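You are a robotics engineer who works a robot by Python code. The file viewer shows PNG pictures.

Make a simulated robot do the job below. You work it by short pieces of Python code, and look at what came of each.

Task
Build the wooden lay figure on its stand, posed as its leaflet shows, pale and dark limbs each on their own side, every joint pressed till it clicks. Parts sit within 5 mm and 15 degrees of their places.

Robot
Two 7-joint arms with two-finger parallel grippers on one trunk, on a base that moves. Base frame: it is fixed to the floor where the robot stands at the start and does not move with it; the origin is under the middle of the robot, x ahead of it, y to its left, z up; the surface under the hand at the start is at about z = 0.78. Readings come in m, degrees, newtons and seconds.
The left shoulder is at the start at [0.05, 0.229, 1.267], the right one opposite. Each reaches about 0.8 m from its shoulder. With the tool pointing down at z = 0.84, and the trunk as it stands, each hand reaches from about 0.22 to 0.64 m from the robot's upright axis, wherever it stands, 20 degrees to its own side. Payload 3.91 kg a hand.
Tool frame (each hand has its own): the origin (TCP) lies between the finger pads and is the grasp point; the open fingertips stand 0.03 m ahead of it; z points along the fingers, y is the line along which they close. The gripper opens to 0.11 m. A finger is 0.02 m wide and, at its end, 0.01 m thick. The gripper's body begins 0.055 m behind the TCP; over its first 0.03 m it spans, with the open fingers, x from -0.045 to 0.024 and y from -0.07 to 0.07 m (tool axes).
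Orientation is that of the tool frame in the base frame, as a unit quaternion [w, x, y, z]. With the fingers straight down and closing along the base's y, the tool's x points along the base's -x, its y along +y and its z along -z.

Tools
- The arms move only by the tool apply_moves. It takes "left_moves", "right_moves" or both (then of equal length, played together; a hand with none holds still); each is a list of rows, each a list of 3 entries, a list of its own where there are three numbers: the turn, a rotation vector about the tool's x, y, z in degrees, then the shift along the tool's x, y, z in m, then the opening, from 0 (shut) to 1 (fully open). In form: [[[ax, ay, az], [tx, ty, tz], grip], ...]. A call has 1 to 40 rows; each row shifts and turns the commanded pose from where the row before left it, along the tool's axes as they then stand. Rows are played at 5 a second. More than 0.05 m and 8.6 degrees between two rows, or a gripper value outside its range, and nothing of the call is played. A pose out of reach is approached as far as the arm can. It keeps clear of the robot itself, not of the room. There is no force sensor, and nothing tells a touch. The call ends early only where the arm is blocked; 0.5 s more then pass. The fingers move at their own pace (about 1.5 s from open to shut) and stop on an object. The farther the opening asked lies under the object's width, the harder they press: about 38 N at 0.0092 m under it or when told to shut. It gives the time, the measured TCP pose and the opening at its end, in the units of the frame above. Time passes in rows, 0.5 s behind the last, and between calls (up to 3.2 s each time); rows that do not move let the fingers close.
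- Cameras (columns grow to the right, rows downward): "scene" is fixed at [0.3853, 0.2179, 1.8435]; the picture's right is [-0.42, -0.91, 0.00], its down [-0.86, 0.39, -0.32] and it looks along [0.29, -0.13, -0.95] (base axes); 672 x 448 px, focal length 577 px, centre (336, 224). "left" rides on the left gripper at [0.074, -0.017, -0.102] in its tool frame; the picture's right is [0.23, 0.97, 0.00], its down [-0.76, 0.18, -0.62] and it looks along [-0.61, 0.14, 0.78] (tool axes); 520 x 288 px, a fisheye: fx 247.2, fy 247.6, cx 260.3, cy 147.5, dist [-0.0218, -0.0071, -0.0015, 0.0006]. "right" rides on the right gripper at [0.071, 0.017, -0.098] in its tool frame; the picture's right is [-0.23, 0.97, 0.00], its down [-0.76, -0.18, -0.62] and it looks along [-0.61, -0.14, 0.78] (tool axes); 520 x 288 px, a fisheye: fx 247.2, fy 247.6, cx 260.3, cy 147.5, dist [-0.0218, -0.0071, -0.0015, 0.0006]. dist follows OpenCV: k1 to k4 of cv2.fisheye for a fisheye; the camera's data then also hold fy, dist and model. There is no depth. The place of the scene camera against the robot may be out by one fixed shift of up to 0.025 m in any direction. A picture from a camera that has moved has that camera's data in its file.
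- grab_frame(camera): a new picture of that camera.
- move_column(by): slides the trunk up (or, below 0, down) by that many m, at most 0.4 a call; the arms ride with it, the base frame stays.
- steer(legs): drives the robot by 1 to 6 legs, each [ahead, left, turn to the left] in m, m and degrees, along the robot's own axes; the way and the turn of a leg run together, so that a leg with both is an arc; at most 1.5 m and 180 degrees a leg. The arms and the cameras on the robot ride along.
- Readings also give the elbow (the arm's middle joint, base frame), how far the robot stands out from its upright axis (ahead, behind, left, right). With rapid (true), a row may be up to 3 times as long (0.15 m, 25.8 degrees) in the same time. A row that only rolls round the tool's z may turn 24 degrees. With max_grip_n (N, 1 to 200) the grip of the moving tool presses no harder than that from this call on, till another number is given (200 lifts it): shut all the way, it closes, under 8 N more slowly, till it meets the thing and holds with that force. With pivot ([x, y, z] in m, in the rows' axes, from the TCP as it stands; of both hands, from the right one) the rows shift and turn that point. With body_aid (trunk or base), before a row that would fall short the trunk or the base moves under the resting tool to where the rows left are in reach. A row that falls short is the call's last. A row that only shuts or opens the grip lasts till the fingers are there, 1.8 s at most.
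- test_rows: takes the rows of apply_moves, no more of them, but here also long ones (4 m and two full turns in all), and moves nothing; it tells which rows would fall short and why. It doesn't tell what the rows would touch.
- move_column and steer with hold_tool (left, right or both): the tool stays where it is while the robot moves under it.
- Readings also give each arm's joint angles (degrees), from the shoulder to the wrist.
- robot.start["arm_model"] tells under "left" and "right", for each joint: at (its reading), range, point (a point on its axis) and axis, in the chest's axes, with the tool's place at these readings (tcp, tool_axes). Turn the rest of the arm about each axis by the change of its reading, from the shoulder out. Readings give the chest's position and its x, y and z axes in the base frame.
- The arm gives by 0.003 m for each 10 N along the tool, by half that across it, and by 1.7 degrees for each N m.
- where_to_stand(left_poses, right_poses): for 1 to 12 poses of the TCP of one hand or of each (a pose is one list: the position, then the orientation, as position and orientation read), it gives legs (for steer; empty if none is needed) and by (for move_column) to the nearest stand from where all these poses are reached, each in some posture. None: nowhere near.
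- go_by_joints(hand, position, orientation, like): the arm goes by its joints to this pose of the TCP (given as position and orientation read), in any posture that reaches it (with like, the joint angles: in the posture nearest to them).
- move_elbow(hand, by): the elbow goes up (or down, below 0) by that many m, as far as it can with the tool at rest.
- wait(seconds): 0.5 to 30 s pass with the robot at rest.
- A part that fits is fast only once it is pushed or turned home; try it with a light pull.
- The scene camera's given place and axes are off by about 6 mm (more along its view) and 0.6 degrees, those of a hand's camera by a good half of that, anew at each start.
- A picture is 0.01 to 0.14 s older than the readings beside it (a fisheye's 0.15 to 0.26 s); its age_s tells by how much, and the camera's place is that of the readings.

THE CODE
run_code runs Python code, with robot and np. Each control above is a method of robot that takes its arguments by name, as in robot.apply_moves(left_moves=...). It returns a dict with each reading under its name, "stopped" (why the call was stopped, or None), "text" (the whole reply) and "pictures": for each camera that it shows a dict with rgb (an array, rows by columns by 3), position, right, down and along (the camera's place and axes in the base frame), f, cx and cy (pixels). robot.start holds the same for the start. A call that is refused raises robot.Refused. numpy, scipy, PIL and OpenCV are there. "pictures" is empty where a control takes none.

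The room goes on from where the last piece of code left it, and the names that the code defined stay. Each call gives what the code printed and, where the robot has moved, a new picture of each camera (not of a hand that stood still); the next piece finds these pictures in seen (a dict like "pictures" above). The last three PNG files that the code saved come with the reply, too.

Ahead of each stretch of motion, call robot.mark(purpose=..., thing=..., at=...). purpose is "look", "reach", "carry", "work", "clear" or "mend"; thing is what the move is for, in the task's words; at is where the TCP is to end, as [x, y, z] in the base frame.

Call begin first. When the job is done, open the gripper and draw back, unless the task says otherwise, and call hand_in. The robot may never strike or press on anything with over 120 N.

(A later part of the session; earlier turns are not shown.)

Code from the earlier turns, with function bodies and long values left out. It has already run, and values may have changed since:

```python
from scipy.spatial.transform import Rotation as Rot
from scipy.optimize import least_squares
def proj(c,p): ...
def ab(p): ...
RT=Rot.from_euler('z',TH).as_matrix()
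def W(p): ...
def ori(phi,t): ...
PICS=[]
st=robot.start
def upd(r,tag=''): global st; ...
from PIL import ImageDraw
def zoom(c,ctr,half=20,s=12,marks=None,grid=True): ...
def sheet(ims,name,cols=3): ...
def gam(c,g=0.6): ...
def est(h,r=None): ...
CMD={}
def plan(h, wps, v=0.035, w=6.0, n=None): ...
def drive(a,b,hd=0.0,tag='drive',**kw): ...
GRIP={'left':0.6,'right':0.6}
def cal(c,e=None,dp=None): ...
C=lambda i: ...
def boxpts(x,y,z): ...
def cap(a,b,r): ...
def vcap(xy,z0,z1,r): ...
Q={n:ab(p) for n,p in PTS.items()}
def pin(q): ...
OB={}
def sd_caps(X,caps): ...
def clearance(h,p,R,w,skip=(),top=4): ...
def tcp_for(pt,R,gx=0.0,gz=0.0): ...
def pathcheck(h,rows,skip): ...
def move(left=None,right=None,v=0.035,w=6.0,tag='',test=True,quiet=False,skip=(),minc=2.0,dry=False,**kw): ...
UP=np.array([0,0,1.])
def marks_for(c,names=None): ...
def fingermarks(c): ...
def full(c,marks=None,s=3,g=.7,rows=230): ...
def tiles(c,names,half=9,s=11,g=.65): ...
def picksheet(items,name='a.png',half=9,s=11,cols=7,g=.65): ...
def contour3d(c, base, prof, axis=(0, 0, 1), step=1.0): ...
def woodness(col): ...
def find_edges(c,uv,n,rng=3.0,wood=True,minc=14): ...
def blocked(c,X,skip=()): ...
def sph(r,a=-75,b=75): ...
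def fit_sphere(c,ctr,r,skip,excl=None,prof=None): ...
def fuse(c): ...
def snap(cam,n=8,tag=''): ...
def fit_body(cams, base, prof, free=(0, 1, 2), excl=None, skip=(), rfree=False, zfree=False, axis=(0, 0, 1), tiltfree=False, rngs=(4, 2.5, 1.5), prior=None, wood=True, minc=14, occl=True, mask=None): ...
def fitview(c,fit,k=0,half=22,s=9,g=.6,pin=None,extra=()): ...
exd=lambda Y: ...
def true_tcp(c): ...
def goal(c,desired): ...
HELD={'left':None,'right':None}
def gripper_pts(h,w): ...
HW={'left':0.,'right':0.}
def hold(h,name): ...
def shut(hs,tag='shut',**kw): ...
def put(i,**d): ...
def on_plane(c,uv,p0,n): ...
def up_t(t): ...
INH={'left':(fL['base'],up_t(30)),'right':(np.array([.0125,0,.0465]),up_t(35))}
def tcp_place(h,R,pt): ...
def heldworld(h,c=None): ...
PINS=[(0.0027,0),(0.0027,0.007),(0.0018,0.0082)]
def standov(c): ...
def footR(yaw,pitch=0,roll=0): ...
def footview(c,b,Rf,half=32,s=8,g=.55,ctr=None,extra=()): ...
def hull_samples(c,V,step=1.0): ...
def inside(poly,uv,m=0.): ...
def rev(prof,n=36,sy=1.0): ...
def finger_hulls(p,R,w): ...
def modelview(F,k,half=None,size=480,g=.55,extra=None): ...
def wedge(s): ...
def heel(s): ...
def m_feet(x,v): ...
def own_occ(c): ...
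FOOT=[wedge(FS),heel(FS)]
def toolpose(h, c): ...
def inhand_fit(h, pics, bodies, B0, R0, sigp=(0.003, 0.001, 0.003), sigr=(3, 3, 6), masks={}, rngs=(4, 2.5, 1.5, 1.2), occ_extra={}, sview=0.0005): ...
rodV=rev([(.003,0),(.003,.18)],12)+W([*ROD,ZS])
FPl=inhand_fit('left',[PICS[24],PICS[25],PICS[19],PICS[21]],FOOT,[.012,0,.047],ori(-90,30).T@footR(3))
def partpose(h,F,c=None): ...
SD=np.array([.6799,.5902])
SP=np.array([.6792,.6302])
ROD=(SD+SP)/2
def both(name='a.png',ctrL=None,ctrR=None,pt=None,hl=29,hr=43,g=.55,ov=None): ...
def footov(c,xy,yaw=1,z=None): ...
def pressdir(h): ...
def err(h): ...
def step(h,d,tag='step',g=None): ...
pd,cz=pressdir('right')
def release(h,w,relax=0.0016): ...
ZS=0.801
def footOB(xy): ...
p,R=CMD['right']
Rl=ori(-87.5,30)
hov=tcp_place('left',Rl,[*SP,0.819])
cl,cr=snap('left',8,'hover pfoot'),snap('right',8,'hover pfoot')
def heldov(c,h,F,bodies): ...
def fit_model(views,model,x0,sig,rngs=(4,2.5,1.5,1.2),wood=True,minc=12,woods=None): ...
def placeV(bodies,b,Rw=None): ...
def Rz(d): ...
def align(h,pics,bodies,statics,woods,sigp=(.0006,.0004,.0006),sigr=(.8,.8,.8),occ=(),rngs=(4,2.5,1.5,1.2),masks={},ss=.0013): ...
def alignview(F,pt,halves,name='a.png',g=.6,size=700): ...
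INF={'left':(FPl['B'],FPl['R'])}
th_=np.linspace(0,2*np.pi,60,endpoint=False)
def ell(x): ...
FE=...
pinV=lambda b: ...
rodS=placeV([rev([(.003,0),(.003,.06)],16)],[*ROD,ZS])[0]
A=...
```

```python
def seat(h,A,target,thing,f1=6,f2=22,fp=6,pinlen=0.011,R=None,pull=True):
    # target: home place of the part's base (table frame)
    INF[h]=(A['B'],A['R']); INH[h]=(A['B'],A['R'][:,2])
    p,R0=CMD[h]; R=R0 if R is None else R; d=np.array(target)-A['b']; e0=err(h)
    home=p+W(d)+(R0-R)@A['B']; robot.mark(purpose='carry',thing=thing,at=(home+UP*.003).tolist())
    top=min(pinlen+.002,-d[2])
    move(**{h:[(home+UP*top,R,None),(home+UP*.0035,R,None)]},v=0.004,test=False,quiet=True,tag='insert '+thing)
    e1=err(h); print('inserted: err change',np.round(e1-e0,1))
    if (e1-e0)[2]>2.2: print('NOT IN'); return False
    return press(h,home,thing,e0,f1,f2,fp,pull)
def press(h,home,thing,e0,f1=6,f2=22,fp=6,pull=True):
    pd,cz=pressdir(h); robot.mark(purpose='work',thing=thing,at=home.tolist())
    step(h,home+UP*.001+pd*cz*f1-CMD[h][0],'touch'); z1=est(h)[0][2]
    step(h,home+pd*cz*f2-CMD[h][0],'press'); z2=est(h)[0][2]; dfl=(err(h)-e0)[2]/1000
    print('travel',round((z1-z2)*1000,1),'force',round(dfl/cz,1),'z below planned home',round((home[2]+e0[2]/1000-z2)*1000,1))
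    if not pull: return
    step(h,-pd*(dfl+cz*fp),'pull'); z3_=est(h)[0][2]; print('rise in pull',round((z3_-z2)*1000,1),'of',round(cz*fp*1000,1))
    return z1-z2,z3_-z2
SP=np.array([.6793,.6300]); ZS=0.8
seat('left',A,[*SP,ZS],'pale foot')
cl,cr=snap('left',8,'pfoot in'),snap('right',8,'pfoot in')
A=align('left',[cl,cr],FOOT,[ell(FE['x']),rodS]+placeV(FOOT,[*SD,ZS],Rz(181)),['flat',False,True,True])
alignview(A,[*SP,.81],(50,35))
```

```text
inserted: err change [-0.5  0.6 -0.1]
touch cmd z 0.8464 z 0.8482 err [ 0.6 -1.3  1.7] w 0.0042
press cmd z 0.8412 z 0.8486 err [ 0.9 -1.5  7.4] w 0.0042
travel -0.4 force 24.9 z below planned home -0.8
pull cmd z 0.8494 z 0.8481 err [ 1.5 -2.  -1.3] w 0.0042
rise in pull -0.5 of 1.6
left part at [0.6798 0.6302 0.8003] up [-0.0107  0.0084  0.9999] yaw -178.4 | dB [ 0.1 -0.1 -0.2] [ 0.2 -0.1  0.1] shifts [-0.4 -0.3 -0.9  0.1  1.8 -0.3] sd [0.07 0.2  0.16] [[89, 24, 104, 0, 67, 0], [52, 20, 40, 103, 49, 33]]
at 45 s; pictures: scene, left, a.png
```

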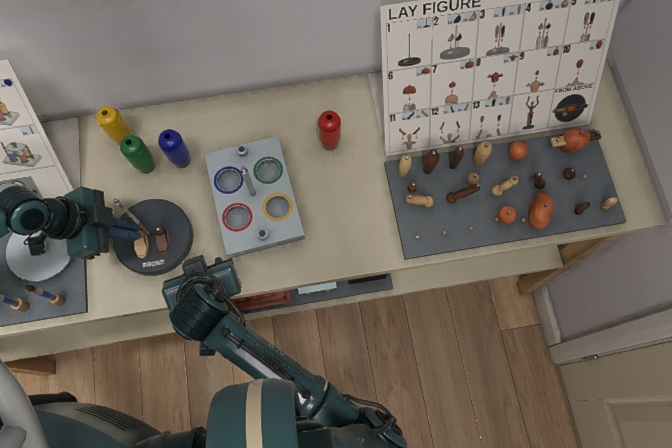

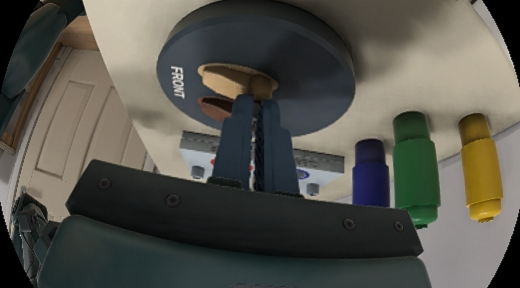

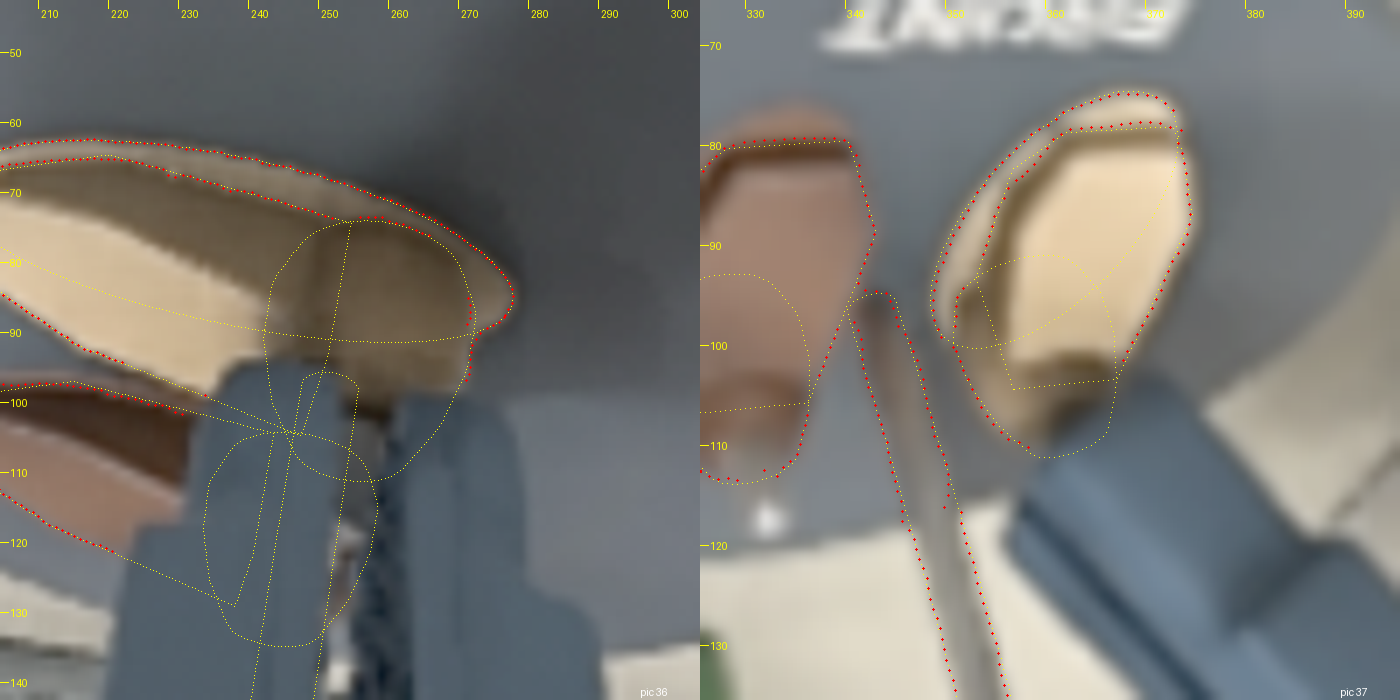

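```python
robot.mark(purpose='clear',thing='pale foot',at=W([0.56,0.66,0.99]).tolist())
release('left',0.011)
OB['pfoot']=footOB(SP)
p,R=CMD['left']
move(left=[(p-R[:,2]*.015+UP*.008,None,0.12),(p+W([-.02,.04,.07]),ori(-80,30),0.2),(W([0.56,0.64,0.985]),ori(-55,30),0.33)],right=[(W([0.56,0.45,0.95]),ori(20,30),0.33)],v=0.03,skip=['pfoot'],tag='clear L')
cl,cr=snap('left',6,'after feet'),snap('right',6,'after feet')
robot.mark(purpose='reach',thing='shins',at=W([0.56,0.12,0.95]).tolist())
drive(0.21,0.27)
cl,cr=snap('left',6,'mat1'),snap('right',6,'mat1')
SH=np.array([(0.0058,0),(0.0062,0.008),(0.0078,0.027),(0.0095,0.047),(0.0098,0.056),(0.009,0.064),(0.0068,0.072)])
cams=[C(i) for i in (5,6,7,8,10,20,cl['id'],cr['id'])]
fs={}
for n in ('pshin','dshin'):
    fs[n]=fit_body(cams,W([*Q[n][:2],.7875]),SH,skip=[n],rfree='all',zfree=True,rngs=(3,2,1.5),mask=lambda c,X,uv,nn:~np.any([inside(hull_samples(c,V)[4],uv,2.) for V in own_occ(PICS[c['id']])],0)&(uv[:,1]<160))
    print(n,ab(fs[n]['base']),fs[n]['prof'].T,fs[n]['n'],fs[n]['med'])
sheet([fitview(cams[k],fs[n],k,half=40,s=5,pin=PINS) for n,k in (('pshin',2),('pshin',4),('pshin',7),('dshin',2),('dshin',3),('dshin',7))],'a.png')
```

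```text
released 0.0112 [-0.  -1.4 -0.5]
left rows 9 min clearance (13.7, 'finger', 'rod', 0)
right rows 9 min clearance (57.1, 'finger', 'table', 0)
left at [0.5581 0.6381 0.9851] err mm [-1.9 -1.9  0.1] deg [-0.1 -0.2 -0.3] w 0.0363 elbow [0.515 1.003 1.238] q [84.3, 37.5, -111.2, 129.9, 45.9, -53.2, 51.5]
right at [0.5585 0.4507 0.9485] err mm [-1.5  0.7 -1.5] deg [0.2 0.3 0.2] w 0.0367 elbow [0.271 0.225 0.997] q [-1.7, 29.8, -28.1, 136.0, 16.0, -89.0, 23.1]
base [0.2107 0.2746 1.2691] 0.48711333495163806 [0.2714, 0.2067, -14.4] [0.391, 0.295, 0.471, 0.444]
pshin [0.7286 0.1185 0.7889] [[0.0064 0.0074 0.0092 0.0108 0.0107 0.01   0.0078]
 [0.     0.0078 0.0264 0.046  0.0548 0.0627 0.0705]] [98, 88, 106, 80, 98, 36, 91, 49] 0.18269341110848242
dshin [0.7285 0.0181 0.7891] [[0.0065 0.0073 0.0087 0.0105 0.0104 0.0097 0.0082]
 [0.     0.0077 0.0261 0.0455 0.0542 0.0619 0.0697]] [83, 71, 116, 108, 59, 112, 22, 111] 0.20445755231939078
at 52 s; pictures: scene, right, left, a.png
```

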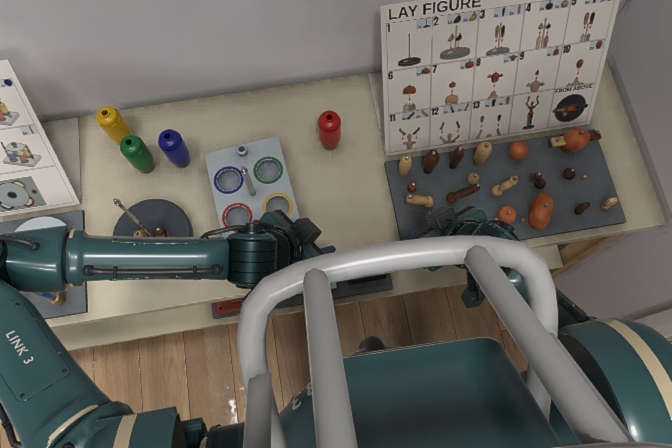

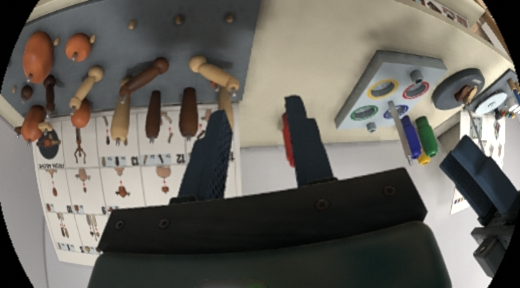

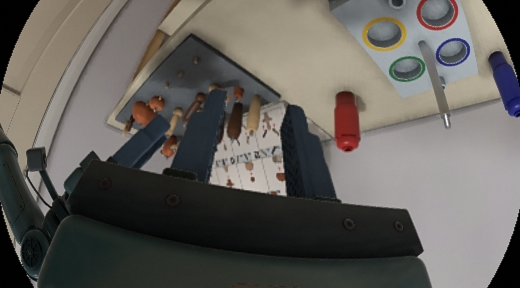

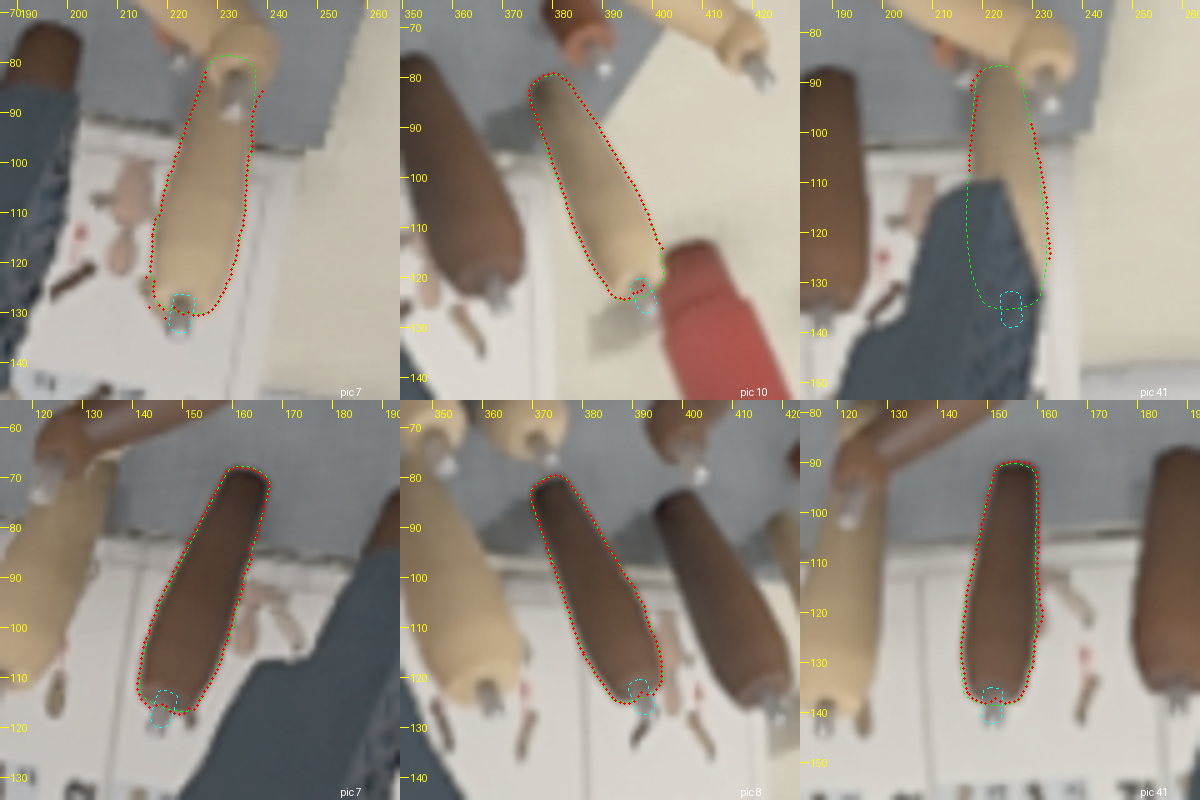

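```python
from scipy.spatial import cKDTree
def handhand(pl,Rl,wl,pr,Rr,wr):
    L=np.vstack(list(gripper_pts('left',wl).values()))@Rl.T+pl; R_=np.vstack(list(gripper_pts('right',wr).values()))@Rr.T+pr
    return round(cKDTree(L).query(R_[::3])[0].min()*1000,1)
_move=move
def move(left=None,right=None,v=0.035,w=6.0,test=True,**kw):
    if test:
        D={h:x for h,x in (('left',left),('right',right)) if x}; N=max(len(plan(h,x,v,w)[0]) for h,x in D.items())
        tr={}
        for h in ('left','right'):
            p,R=CMD[h]; tr[h]=[]
            rows=plan(h,D[h],v,w,N)[0] if h in D else [[[0,0,0],[0,0,0],GRIP[h]]]*N
            for rv,t,g in rows: p=p+R@np.array(t); R=R@Rot.from_rotvec(np.radians(rv)).as_matrix(); tr[h].append((p,R,g*.11))
        m=min(handhand(*a,*b) for a,b in zip(tr['left'],tr['right'])); print('hand-hand',m)
        if m<12 and not kw.get('dry'): raise RuntimeError('hands too close')
    return _move(left,right,v,w,test=test,**kw)
SHP=(fs['pshin']['prof']+fs['dshin']['prof'])/2; SHIN=[rev(SHP)]
Rl,Rr=ori(-55,30),ori(35,30)
gl=tcp_for(ab(fs['pshin']['base'])+[0,0,.050],Rl,0,.014); gr=tcp_for(ab(fs['dshin']['base'])+[0,0,.050],Rr,0,.014)
print(handhand(gl,Rl,.036,gr,Rr,.036),clearance('left',gl,Rl,.036,['pshin']),clearance('right',gr,Rr,.036,['dshin']))
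prel=gl-Rl[:,2]*.035; prer=gr-Rr[:,2]*.035
robot.mark(purpose='reach',thing='shins',at=gr.tolist())
move(left=[(prel-Rl[:,2]*.04+UP*.02,Rl,.33),(prel,Rl,.33)],right=[(prer-Rr[:,2]*.04+UP*.02,Rr,.33),(prer,Rr,.33)],tag='pre shins')
def locate(h,bodies,b0,skip,Rw=None,sig=(.004,.004,.0003),yaw=0.0,n=8,c=None,rngs=(5,3,1.5,1.2)):
    c=c or snap(h,n,'locate'); Rw=np.eye(3) if Rw is None else Rw
    F=fit_model([dict(c=cal(c),occ=own_occ(c),skip=skip)],lambda x,v:placeV(bodies,x[:3],Rz(x[3])@Rw),np.r_[b0,0],np.r_[sig,max(yaw,1e-3)],rngs)
    F['b']=F['x'][:3]; F['c']=c; F['Rw']=Rz(F['x'][3])@Rw; print(h,'found',F['b'],'d',np.round((F['b']-b0)*1000,1),'yaw',round(F['x'][3],1),'sd',np.round(F['sd'][:3]*1000,2),F['cnt']); return F
Fl=locate('left',SHIN,ab(fs['pshin']['base']),['pshin']); Fr=locate('right',SHIN,ab(fs['dshin']['base']),['dshin'])
sheet([modelview(F,0,size=600) for F in (Fl,Fr)],'a.png',2)
```

```text
35.2 [(10.1, 'finger', 'neck'), (11.2, 'finger', 'dthigh'), (26.8, 'finger', 'pupper'), (32.4, 'finger', 'table')] [(-1.7, 'finger', 'pthigh'), (3.8, 'finger', 'dthigh'), (27.6, 'body', 'pthigh'), (32.7, 'finger', 'table')]
hand-hand 60.9
left rows 10 min clearance (10.1, 'finger', 'pshin', 9)
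right rows 10 min clearance (2.6, 'finger', 'pthigh', 9)
left at [0.7148 0.1359 0.8815] err mm [ 0.3 -2.7  0.2] deg [-0.  -0.2 -0.1] w 0.0363 elbow [0.551 0.467 1.165] q [71.9, -3.4, -108.1, 63.2, 67.6, -38.7, 23.9]
right at [0.7066 0.0008 0.8809] err mm [-1.9 -3.2 -0.6] deg [ 0.2 -0.2  0.1] w 0.0367 elbow [ 0.343 -0.142  1.031] q [13.8, 38.0, -19.6, 95.6, 48.8, -66.5, -17.0]
left found [0.7273 0.1194 0.7898] d [-1.4  0.9  1. ] yaw 0.0 sd [0.17 0.2  0.17] [[204]]
right found [0.7274 0.0169 0.7888] d [-1.2 -1.1 -0.3] yaw -0.0 sd [0.23 0.12 0.17] [[194]]
at 55 s; pictures: scene, right, left, a.png
```

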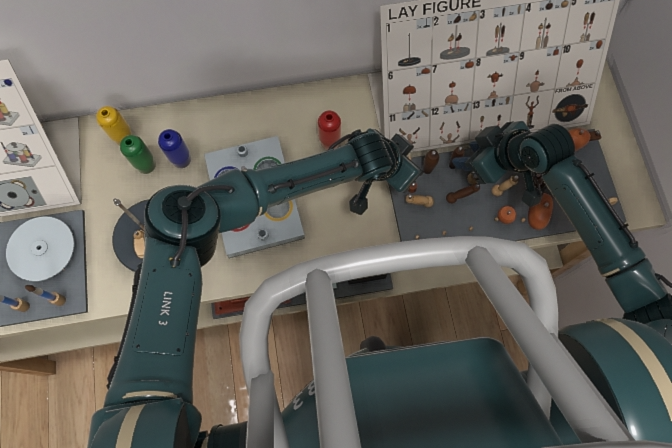

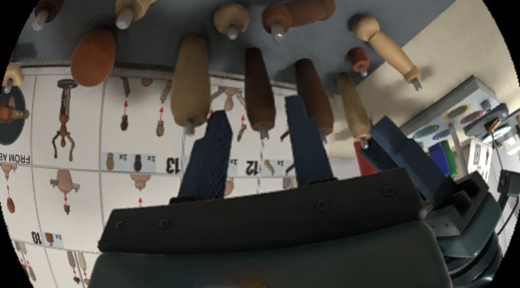

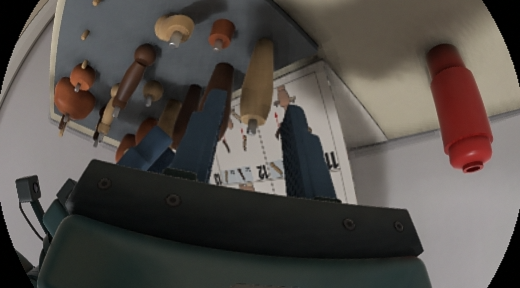

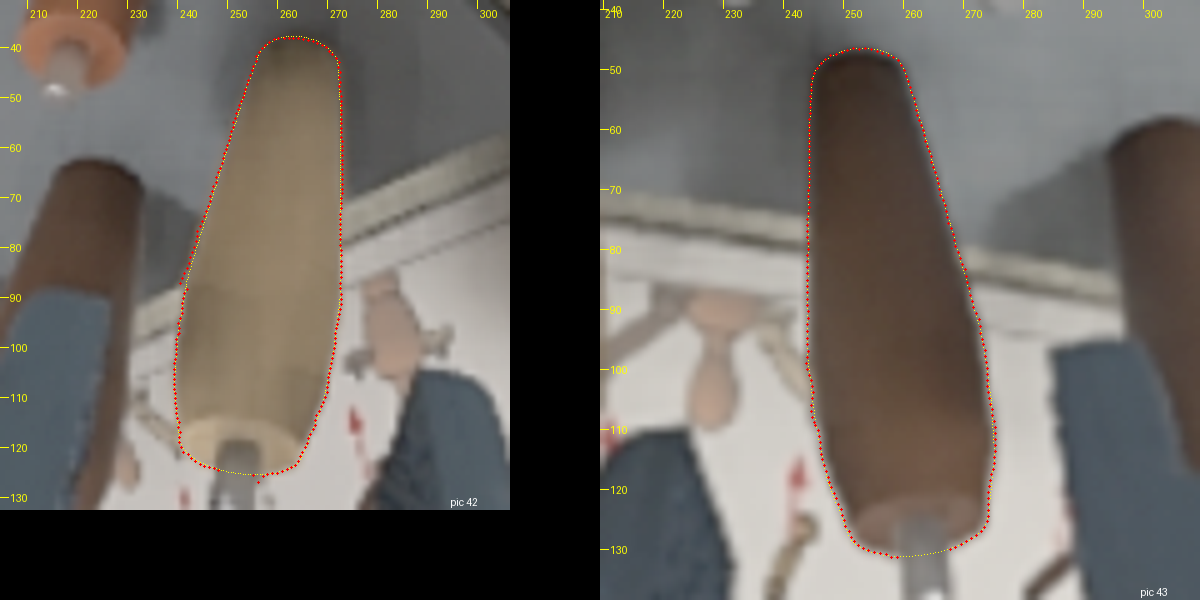

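```python
TH_=np.array([(0.008,0),(0.009,0.008),(0.0115,.03),(0.0138,0.046),(0.0138,0.056),(0.013,0.063),(0.010,0.070)])
cams=[C(i) for i in (5,6,7,8,10,20,41)]
ownmask=lambda c,X,uv,nn:~np.any([inside(hull_samples(c,V)[4],uv,2.) for V in own_occ(PICS[c['id']])],0)&(uv[:,1]<160)
for n in ('pthigh','dthigh'):
    fs[n]=fit_body(cams,W([*Q[n][:2],.789]),TH_,skip=[n],rfree='all',zfree=True,rngs=(3,2,1.5),mask=ownmask); print(n,ab(fs[n]['base']),fs[n]['prof'].T,fs[n]['n'])
THP=(fs['pthigh']['prof']+fs['dthigh']['prof'])/2; THIGH=[rev(THP)]
Ft=locate('right',THIGH,ab(fs['pthigh']['base']),['pthigh'],c=Fr['c'])
for phi in (35,20,10):
    R=ori(phi,30); g=tcp_for(Fr['b']+[0,0,.05],R,0,.014); print(phi,handhand(gl,Rl,.032,g,R,.028),clearance('right',g,R,.028,['dshin']))
```

```text
pthigh [ 0.7286 -0.032   0.7887] [[0.0085 0.0097 0.0119 0.0134 0.0134 0.0128 0.0098]
 [0.     0.0081 0.0303 0.0464 0.0565 0.0635 0.0706]] [88, 88, 96, 114, 132, 93, 98]
dthigh [0.7285 0.0684 0.789 ] [[0.0085 0.009  0.0114 0.013  0.0131 0.0127 0.0105]
 [0.     0.0079 0.0297 0.0455 0.0554 0.0623 0.0693]] [47, 79, 32, 107, 118, 122, 120]
right found [ 0.727  -0.0329  0.7891] d [-1.6 -0.9  0.4] yaw -0.0 sd [0.21 0.05 0.15] [[213]]
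35 38.5 [(-0.2, 'finger', 'pthigh'), (8.0, 'finger', 'dthigh'), (28.1, 'body', 'pthigh'), (32.4, 'finger', 'table')]
20 30.4 [(3.0, 'finger', 'pthigh'), (9.4, 'finger', 'dthigh'), (32.4, 'finger', 'table'), (33.8, 'body', 'pthigh')]
10 24.1 [(5.2, 'finger', 'pthigh'), (9.3, 'finger', 'dthigh'), (32.4, 'finger', 'table'), (34.2, 'finger', 'pknee')]
at 55 s; pictures: none, as the robot has not moved
```

```python
Rr=ori(10,30)
gl=goal(Fl['c'],tcp_for(Fl['b']+[0,0,.050],Rl,0,.014)); gr=goal(Fr['c'],tcp_for(Fr['b']+[0,0,.050],Rr,0,.014))
robot.mark(purpose='reach',thing='shins',at=gr.tolist())
move(left=[(gl-Rl[:,2]*.02,Rl,.28),(gl,Rl,.27)],right=[(gr-Rr[:,2]*.028,Rr,.26),(gr,Rr,.255)],v=0.012,w=5,skip=['pshin','dshin'],tag='at shins')
Fl=locate('left',SHIN,Fl['b'],['pshin']); Fr=locate('right',SHIN,Fr['b'],['dshin'])
for F in (Fl,Fr):
    c=F['c']; print('grasp point in tool',c['R'].T@(W(F['b']+[0,0,.05])-c['tcp']))
```

```text
hand-hand 25.4
left rows 9 min clearance (11.3, 'finger', 'neck', 8)
right rows 9 min clearance (3.6, 'finger', 'pthigh', 0)
left at [0.7222 0.1268 0.8518] err mm [-1.  -0.8 -0.1] deg [ 0.  -0.1 -0.1] w 0.0301 elbow [0.54  0.44  1.147] q [67.3, -8.2, -108.7, 51.9, 71.3, -35.4, 16.4]
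right at [0.7214 0.0169 0.8508] err mm [-0.6 -1.5 -0.9] deg [-0.3 -0.2  0.2] w 0.0282 elbow [ 0.342 -0.092  1.001] q [12.4, 27.6, -20.2, 93.5, 24.4, -66.0, 10.8]
left found [0.7261 0.1211 0.79  ] d [-1.1  1.7  0.2] yaw 0.0 sd [0.15 0.17 0.11] [[247]]
right found [0.7284 0.0181 0.7893] d [1.  1.2 0.5] yaw -0.0 sd [0.19 0.03 0.11] [[218]]
grasp point in tool [-0.0006 -0.0003  0.0134]
grasp point in tool [-0.      0.0001  0.0135]
at 57 s; pictures: scene, right, left
```

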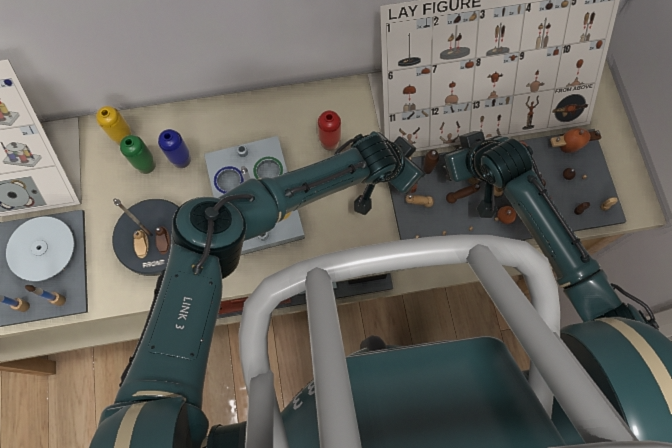

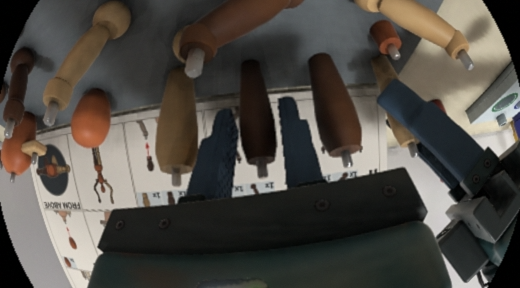

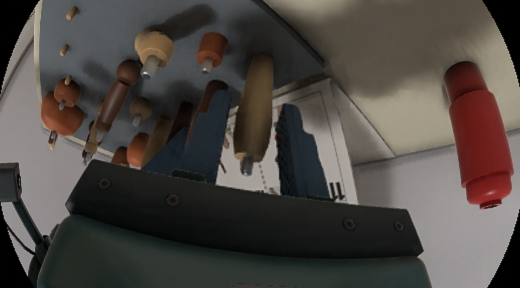

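```python
def take(h,F,name,bodies,Rw=None):
    c=F['c']; Rw=F.get('Rw',np.eye(3)) if Rw is None else Rw
    B=c['R'].T@(W(F['b'])-c['tcp']); Rp=c['R'].T@RT@Rw
    INF[h]=(B,Rp); INH[h]=(B,Rp[:,2]); OB.pop(name,None); HELD[h]=np.vstack([V@Rp.T+B for V in bodies]); HW[h]=st[h+'_grip_width']
shut(['left','right'])
take('left',Fl,'pshin',SHIN); take('right',Fr,'dshin',SHIN)
pl_,pr_=CMD['left'][0],CMD['right'][0]; bb=ab(np.array(st['chest position']))[1]
carL=(W([0.565,bb+.08,0.95]),ori(-10,30),0.); carR=(W([0.57,bb-.14,0.965]),ori(40,30),0.)
robot.mark(purpose='carry',thing='shins',at=carR[0].tolist())
move(left=[(pl_+UP*.03,None,0),(pl_+UP*.10+W([-.01,.04,0]),None,0),(W([.62,.29,.97]),ori(-30,30),0),carL],right=[(pr_+UP*.03,None,0),(pr_+UP*.105+W([-.01,0,0]),None,0),(W([.63,.07,.975]),ori(25,30),0),carR],minc=-1,tag='carry shins')
cl0,cr0=snap('left',6,'carry shins'),snap('right',6,'carry shins')
robot.mark(purpose='carry',thing='shins to the stand',at=W([0.57,0.46,0.965]).tolist())
drive(0.21,0.60)
cl,cr=snap('left',8,'stand1'),snap('right',8,'stand1')
def refit(h,bodies,pics,sigp=(.002,.001,.002),sigr=(4,4,.01),**kw):
    F=inhand_fit(h,pics,bodies,*INF[h],sigp=sigp,sigr=sigr,**kw); INF[h]=(F['B'],F['R']); INH[h]=(F['B'],F['R'][:,2]); HELD[h]=np.vstack([V@F['R'].T+F['B'] for V in bodies])
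    print('   up',RT.T@CMD[h][1]@F['R'][:,2]); return F
FL=refit('left',SHIN,[cl,cr]); FR=refit('right',SHIN,[cr,cl])
sheet([modelview(F,k,size=380) for F in (FL,FR) for k in (0,1)],'a.png',4)
```

```text
left at [0.7223 0.1268 0.8521] err mm [-0.9 -0.8  0.3] deg [-0.  -0.1 -0.1] w 0.0195 elbow [0.54  0.44  1.147] q [67.3, -8.2, -108.6, 51.9, 71.3, -35.4, 16.4]
right at [0.7214 0.0169 0.8508] err mm [-0.6 -1.5 -0.8] deg [-0.3 -0.2  0.2] w 0.02 elbow [ 0.342 -0.092  1.001] q [12.4, 27.6, -20.2, 93.5, 24.4, -66.0, 10.8]
hand-hand 25.3
left rows 14 min clearance (12.1, 'part', 'table', 0)
right rows 14 min clearance (9.1, 'part', 'table', 0)
left at [0.5632 0.3518 0.9497] err mm [-1.8 -1.4 -0.3] deg [-0.  -0.2  0.2] w 0.0198 elbow [0.515 0.657 1.191] q [74.3, 32.6, -110.9, 129.9, 29.7, -80.4, 99.0]
right at [0.5699 0.1335 0.9647] err mm [-0.1  0.2 -0.3] deg [-0.   0.2  0.1] w 0.0196 elbow [ 0.304 -0.122  1.012] q [4.3, 34.2, -26.2, 134.0, 33.2, -86.7, 6.5]
base [0.2103 0.5974 1.2701] 0.0076879951332060985 [0.3521, 0.5213, -15.2] [0.389, 0.295, 0.447, 0.465]
left B [ 0.0245 -0.0004  0.0571] +- [0.12 0.08 0.23] rot [0.  0.4 0. ] +- [0.2 0.2 0. ] n [131, 75] view shifts [ 0.  -0.   0.   1.6 -1.   0.2]
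   up [0.0037 0.0099 0.9999]
right B [ 0.0257 -0.0002  0.0555] +- [0.12 0.06 0.24] rot [-0.5 -0.6  0. ] +- [0.1 0.4 0. ] n [123, 67] view shifts [-0.   0.   0.  -0.4  0.1 -0.4]
   up [-0.0047  0.0003  1.    ]
at 64 s; pictures: scene, right, left, a.png
```

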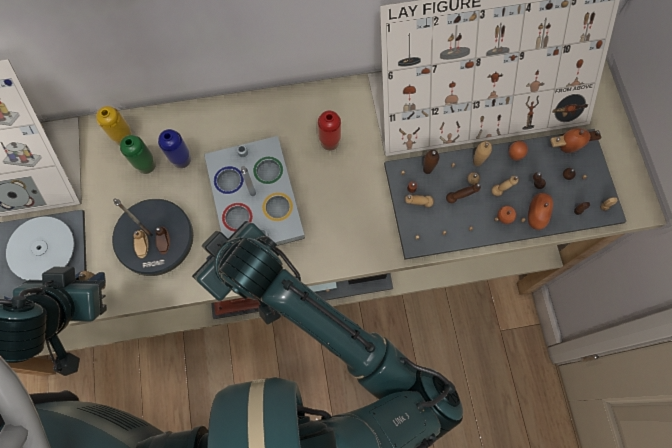

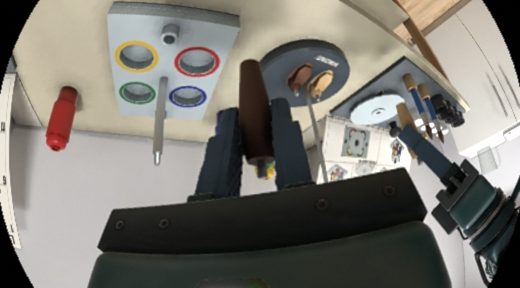

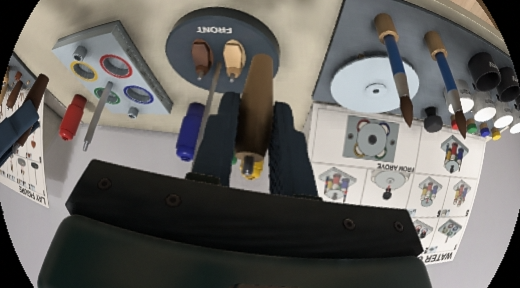

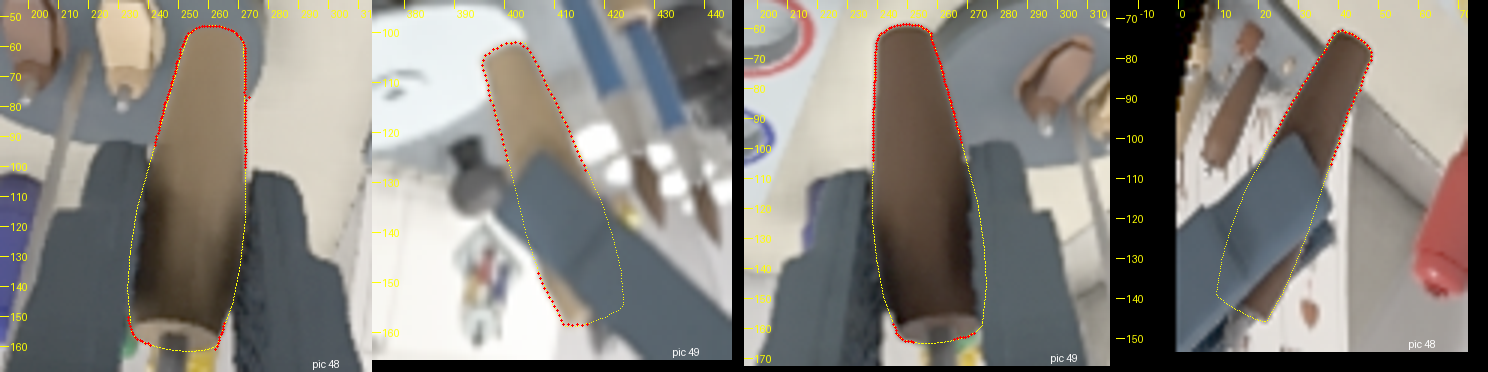

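```python
def upright(h,R):
    u=R@INF[h][1][:,2]; return Rot.from_rotvec(np.cross(u,UP)).as_matrix()@R
HZ=ZS+.020
FEET=placeV(FOOT,[*SD,ZS],Rz(181))+placeV(FOOT,[*SP,ZS],Rz(181.5))
def rodpart(z0,z1): return placeV([rev([(.003,z0),(.003,z1)],16)],[*ROD,0])[0]
Rr=upright('right',ori(88,30)); hov=tcp_place('right',Rr,[*SD,HZ+.019])
robot.mark(purpose='carry',thing='dark shin',at=hov.tolist())
move(right=[(hov+W([-.015,-.035,.025]),ori(80,30),0),(hov,Rr,0)],v=0.025,tag='hover dshin')
cl,cr=snap('left',8,'hover'),snap('right',8,'hover')
A=align('right',[cr,cl],SHIN,FEET+[rodpart(.8,.86)],[True]*4+[False])
alignview(A,[*SD,HZ+.015],(50,40))
```

```text
hand-hand 81.3
right rows 11 min clearance (6.2, 'part', 'rod', 10)
right at [0.6813 0.5865 0.8982] err mm [ 1.4  1.4 -1.8] deg [ 0.3  0.2 -0.1] w 0.0196 elbow [0.45  0.304 1.031] q [34.9, 14.4, -44.7, 83.4, 55.7, -79.5, -46.8]
right part at [0.6794 0.5939 0.8383] up [0.0029 0.0074 1.    ] yaw 77.9 | dB [-1.  -0.3  1.1] [-0.1  0.7  0.1] shifts [-1.7  0.5  1.1  1.5  2.  -1.2] sd [0.08 0.2  0.22] [[95, 93, 29, 81, 4, 12], [48, 52, 26, 50, 31, 92]]
at 67 s; pictures: scene, right, a.png
```

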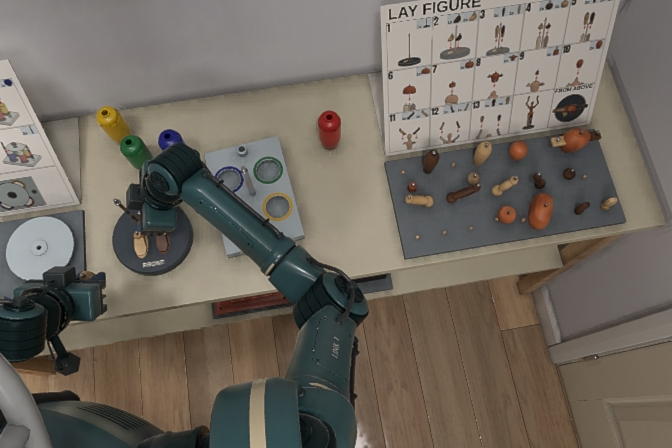

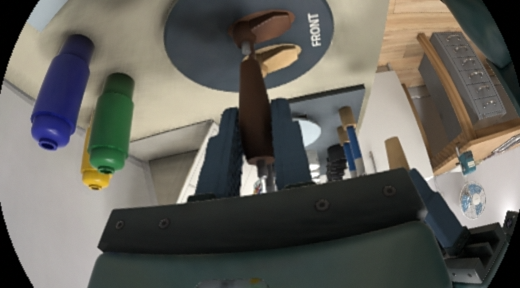

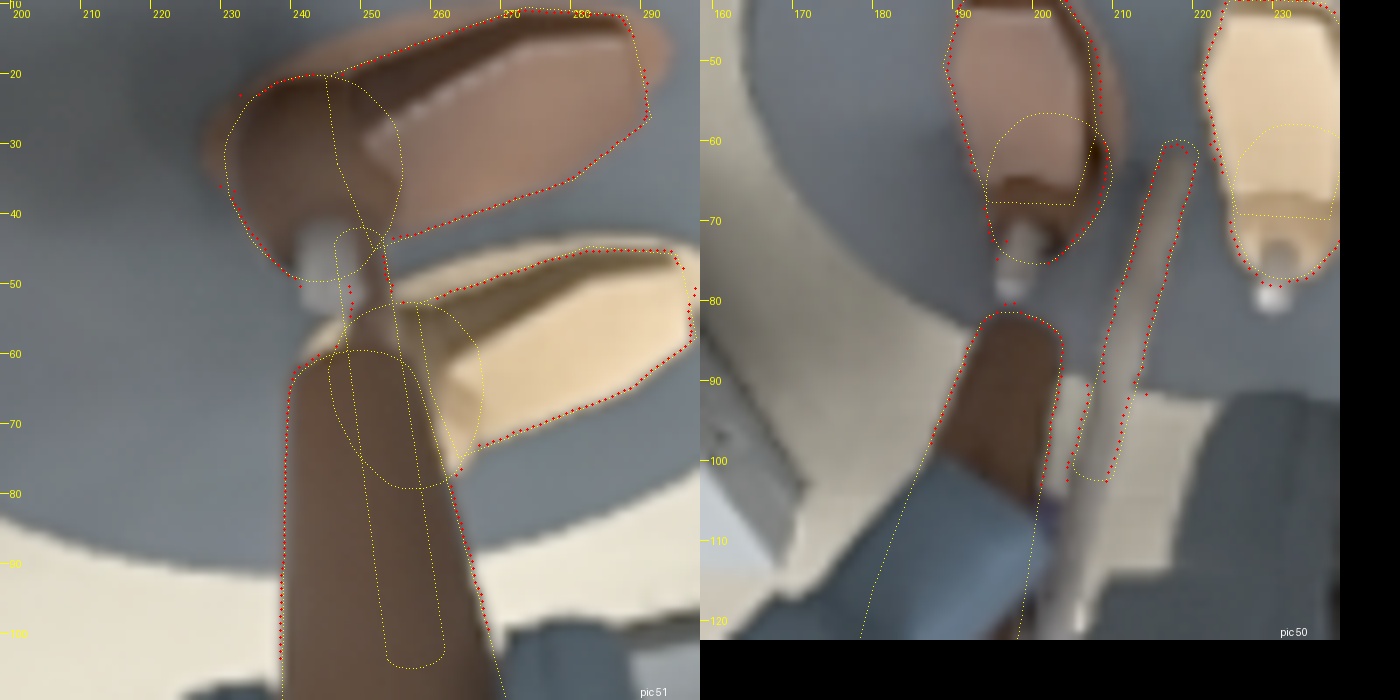

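```python
seat('right',A,[*SD,HZ],'dark shin',f1=0,f2=20)
cl,cr=snap('left',8,'in'),snap('right',8,'in')
A=align('right',[cr,cl],SHIN,FEET+[rodpart(.8,.86)],[True]*4+[False])
alignview(A,[*SD,HZ+.015],(50,40),size=560)
```

```text
inserted: err change [-1.  -2.7  1.1]
touch cmd z 0.8827 z 0.8822 err [-0.1 -0.1 -0.5] w 0.0201
press cmd z 0.8764 z 0.8803 err [ 0.3 -1.6  3.9] w 0.0202
travel 1.9 force 21.4 z below planned home -0.4
pull cmd z 0.8837 z 0.8806 err [ 0.1 -0.2 -3. ] w 0.0202
rise in pull 0.3 of 1.6
right part at [0.6803 0.5898 0.8194] up [-0.0013  0.0001  1.    ] yaw 78.0 | dB [-0.1 -0.2 -0.2] [-0.1 -0.3  0.1] shifts [-0.1  1.7  0.3  1.3  2.  -0.9] sd [0.09 0.24 0.22] [[71, 97, 19, 85, 3, 0], [24, 52, 16, 48, 31, 91]]
at 70 s; pictures: scene, right, a.png
```

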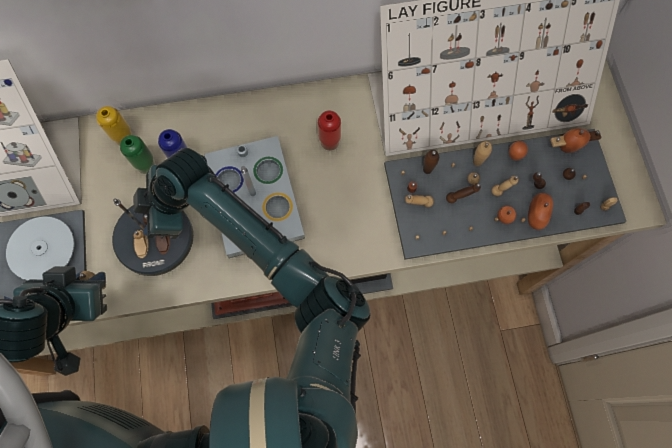

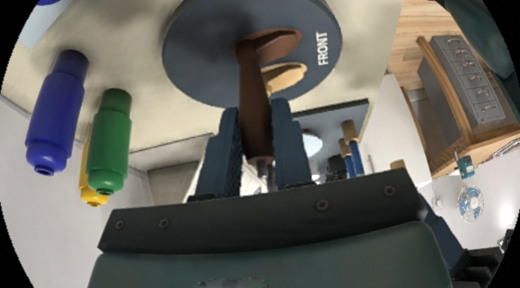

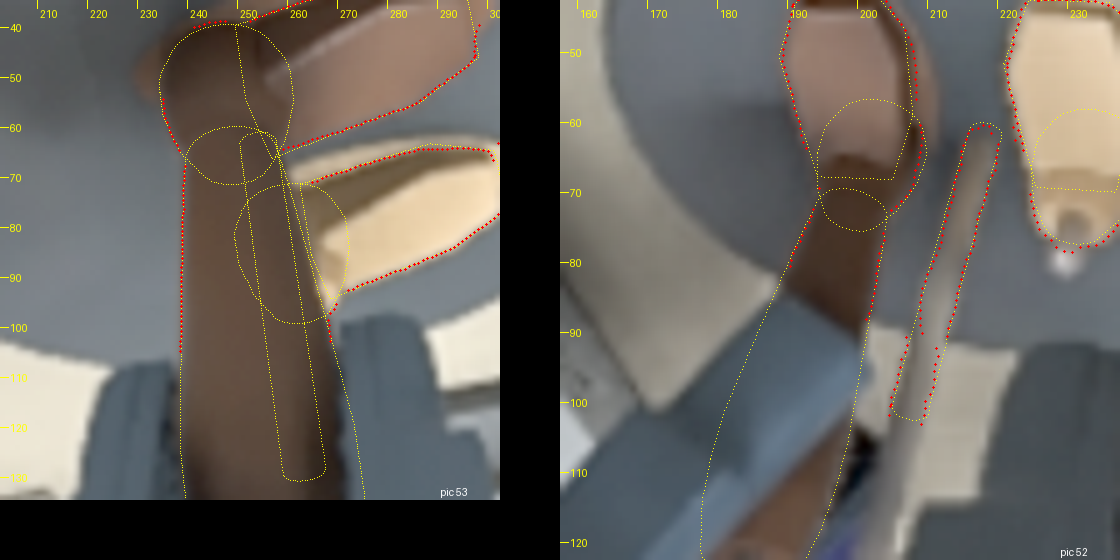

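```python
def shinOB(xy,z): return [vcap(xy,z,z+.04,.0085),vcap(xy,z+.045,z+.06,.0105),vcap(xy,z+.07,z+.077,.003)]
SZ=0.8196
robot.mark(purpose='clear',thing='dark shin',at=W([0.57,0.50,0.93]).tolist())
release('right',0.032,relax=0.0012)
OB['dshin']=shinOB(SD,SZ)
p,R=CMD['right']
Rl=upright('left',ori(-88,30)); hov=tcp_place('left',Rl,[*SP,SZ+.019])
robot.mark(purpose='carry',thing='pale shin',at=hov.tolist())
move(right=[(p-R[:,2]*.04,None,0.33),(W([.625,.51,.935]),ori(55,30),.33),(W([0.57,0.50,0.925]),ori(10,32),0.33)],left=[(W([.61,.69,.95]),ori(-50,30),0),(hov+W([-.01,.03,.02]),ori(-82,30),0),(hov,Rl,0)],v=0.025,tag='hover pshin')
cl,cr=snap('left',8,'hover'),snap('right',8,'hover')
STAT=FEET+placeV(SHIN,[*SD,SZ])
A=align('left',[cl,cr],SHIN,STAT+[rodpart(.8,.86)],[True]*5+[False])
alignview(A,[*SP,HZ+.015],(50,40))
```

```text
released 0.0321 [ 0.2 -1.3 -0.3]
hand-hand 91.0
left rows 18 min clearance (6.2, 'part', 'rod', 17)
right rows 18 min clearance (5.6, 'finger', 'dshin', 0)
left at [0.6787 0.637  0.9003] err mm [-0.3 -0.6 -0. ] deg [-0.1 -0.2  0.3] w 0.0198 elbow [0.535 0.954 1.212] q [80.1, 28.3, -114.1, 87.2, 102.6, -34.6, -39.5]
right at [0.5701 0.5001 0.9249] err mm [ 0.1  0.1 -0.1] deg [-0.  -0.1  0.1] w 0.0363 elbow [0.273 0.288 0.97 ] q [-0.7, 17.2, -37.5, 128.7, -3.2, -89.6, 31.3]
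left part at [0.6794 0.6287 0.8367] up [-0.0123 -0.0055  0.9999] yaw -32.6 | dB [ 0.1  0.6 -0. ] [ 0.6 -0.2 -0. ] shifts [-0.9 -1.3 -1.5  0.2  1.7  0.1] sd [0.07 0.21 0.22] [[85, 83, 1, 94, 38, 20, 7], [65, 51, 17, 52, 31, 124, 96]]
at 75 s; pictures: scene, right, left, a.png
```

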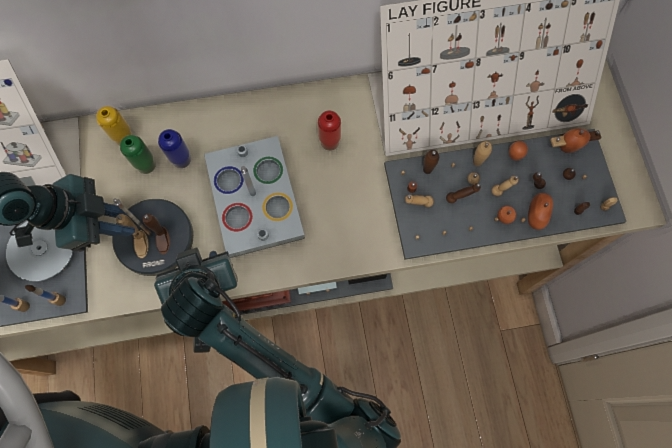

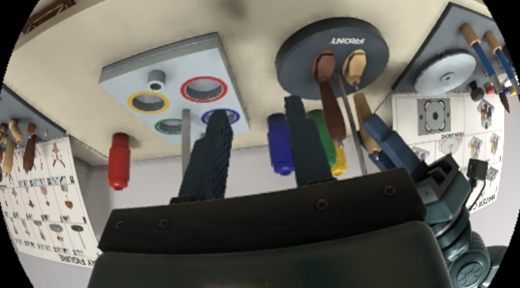

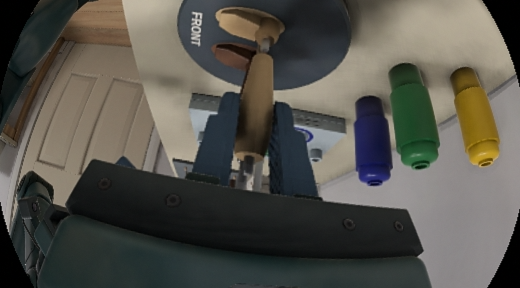

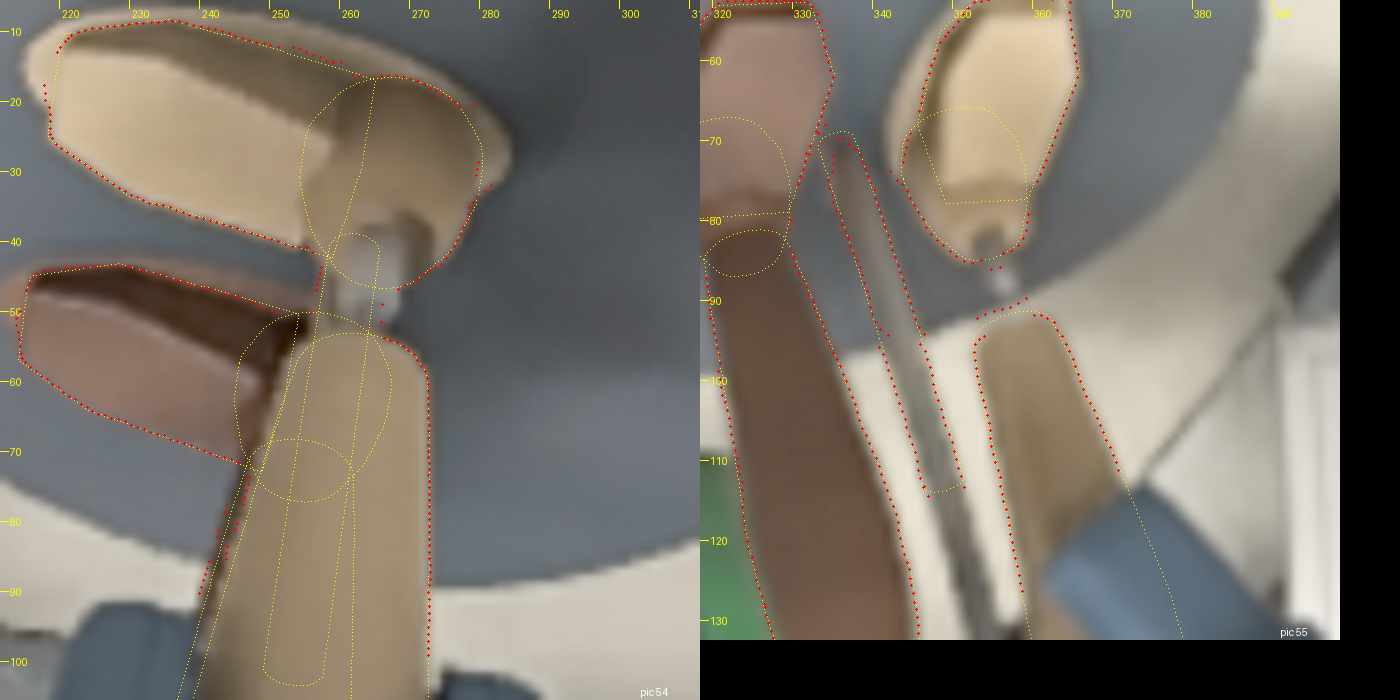

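```python
SP=np.array([.6795,.6301])
seat('left',A,[*SP,SZ],'pale shin',f1=0,f2=20)
cl,cr=snap('left',8,'in'),snap('right',8,'in')
A=align('left',[cl,cr],SHIN,STAT+[rodpart(.8,.86)],[True]*5+[False])
alignview(A,[*SP,HZ+.015],(50,40),size=500)
```

```text
inserted: err change [0.9 0.8 0.9]
touch cmd z 0.8842 z 0.8857 err [ 0.2 -0.2  1.5] w 0.0198
press cmd z 0.8779 z 0.8819 err [0.3 0.  3.9] w 0.0198
travel 3.9 force 14.9 z below planned home 1.3
pull cmd z 0.8834 z 0.8818 err [ 0.8 -0.4 -1.7] w 0.0198
rise in pull -0.1 of 1.6
left part at [0.6794 0.6304 0.8183] up [-0.0048 -0.0068  1.    ] yaw -32.8 | dB [ 0.1 -0.1  0.1] [0.  0.1 0. ] shifts [-1.4 -0.8 -1.2 -0.   2.5  0.2] sd [0.08 0.23 0.21] [[59, 84, 0, 100, 25, 4, 0], [46, 51, 17, 52, 16, 124, 95]]
at 79 s; pictures: scene, left, a.png
```

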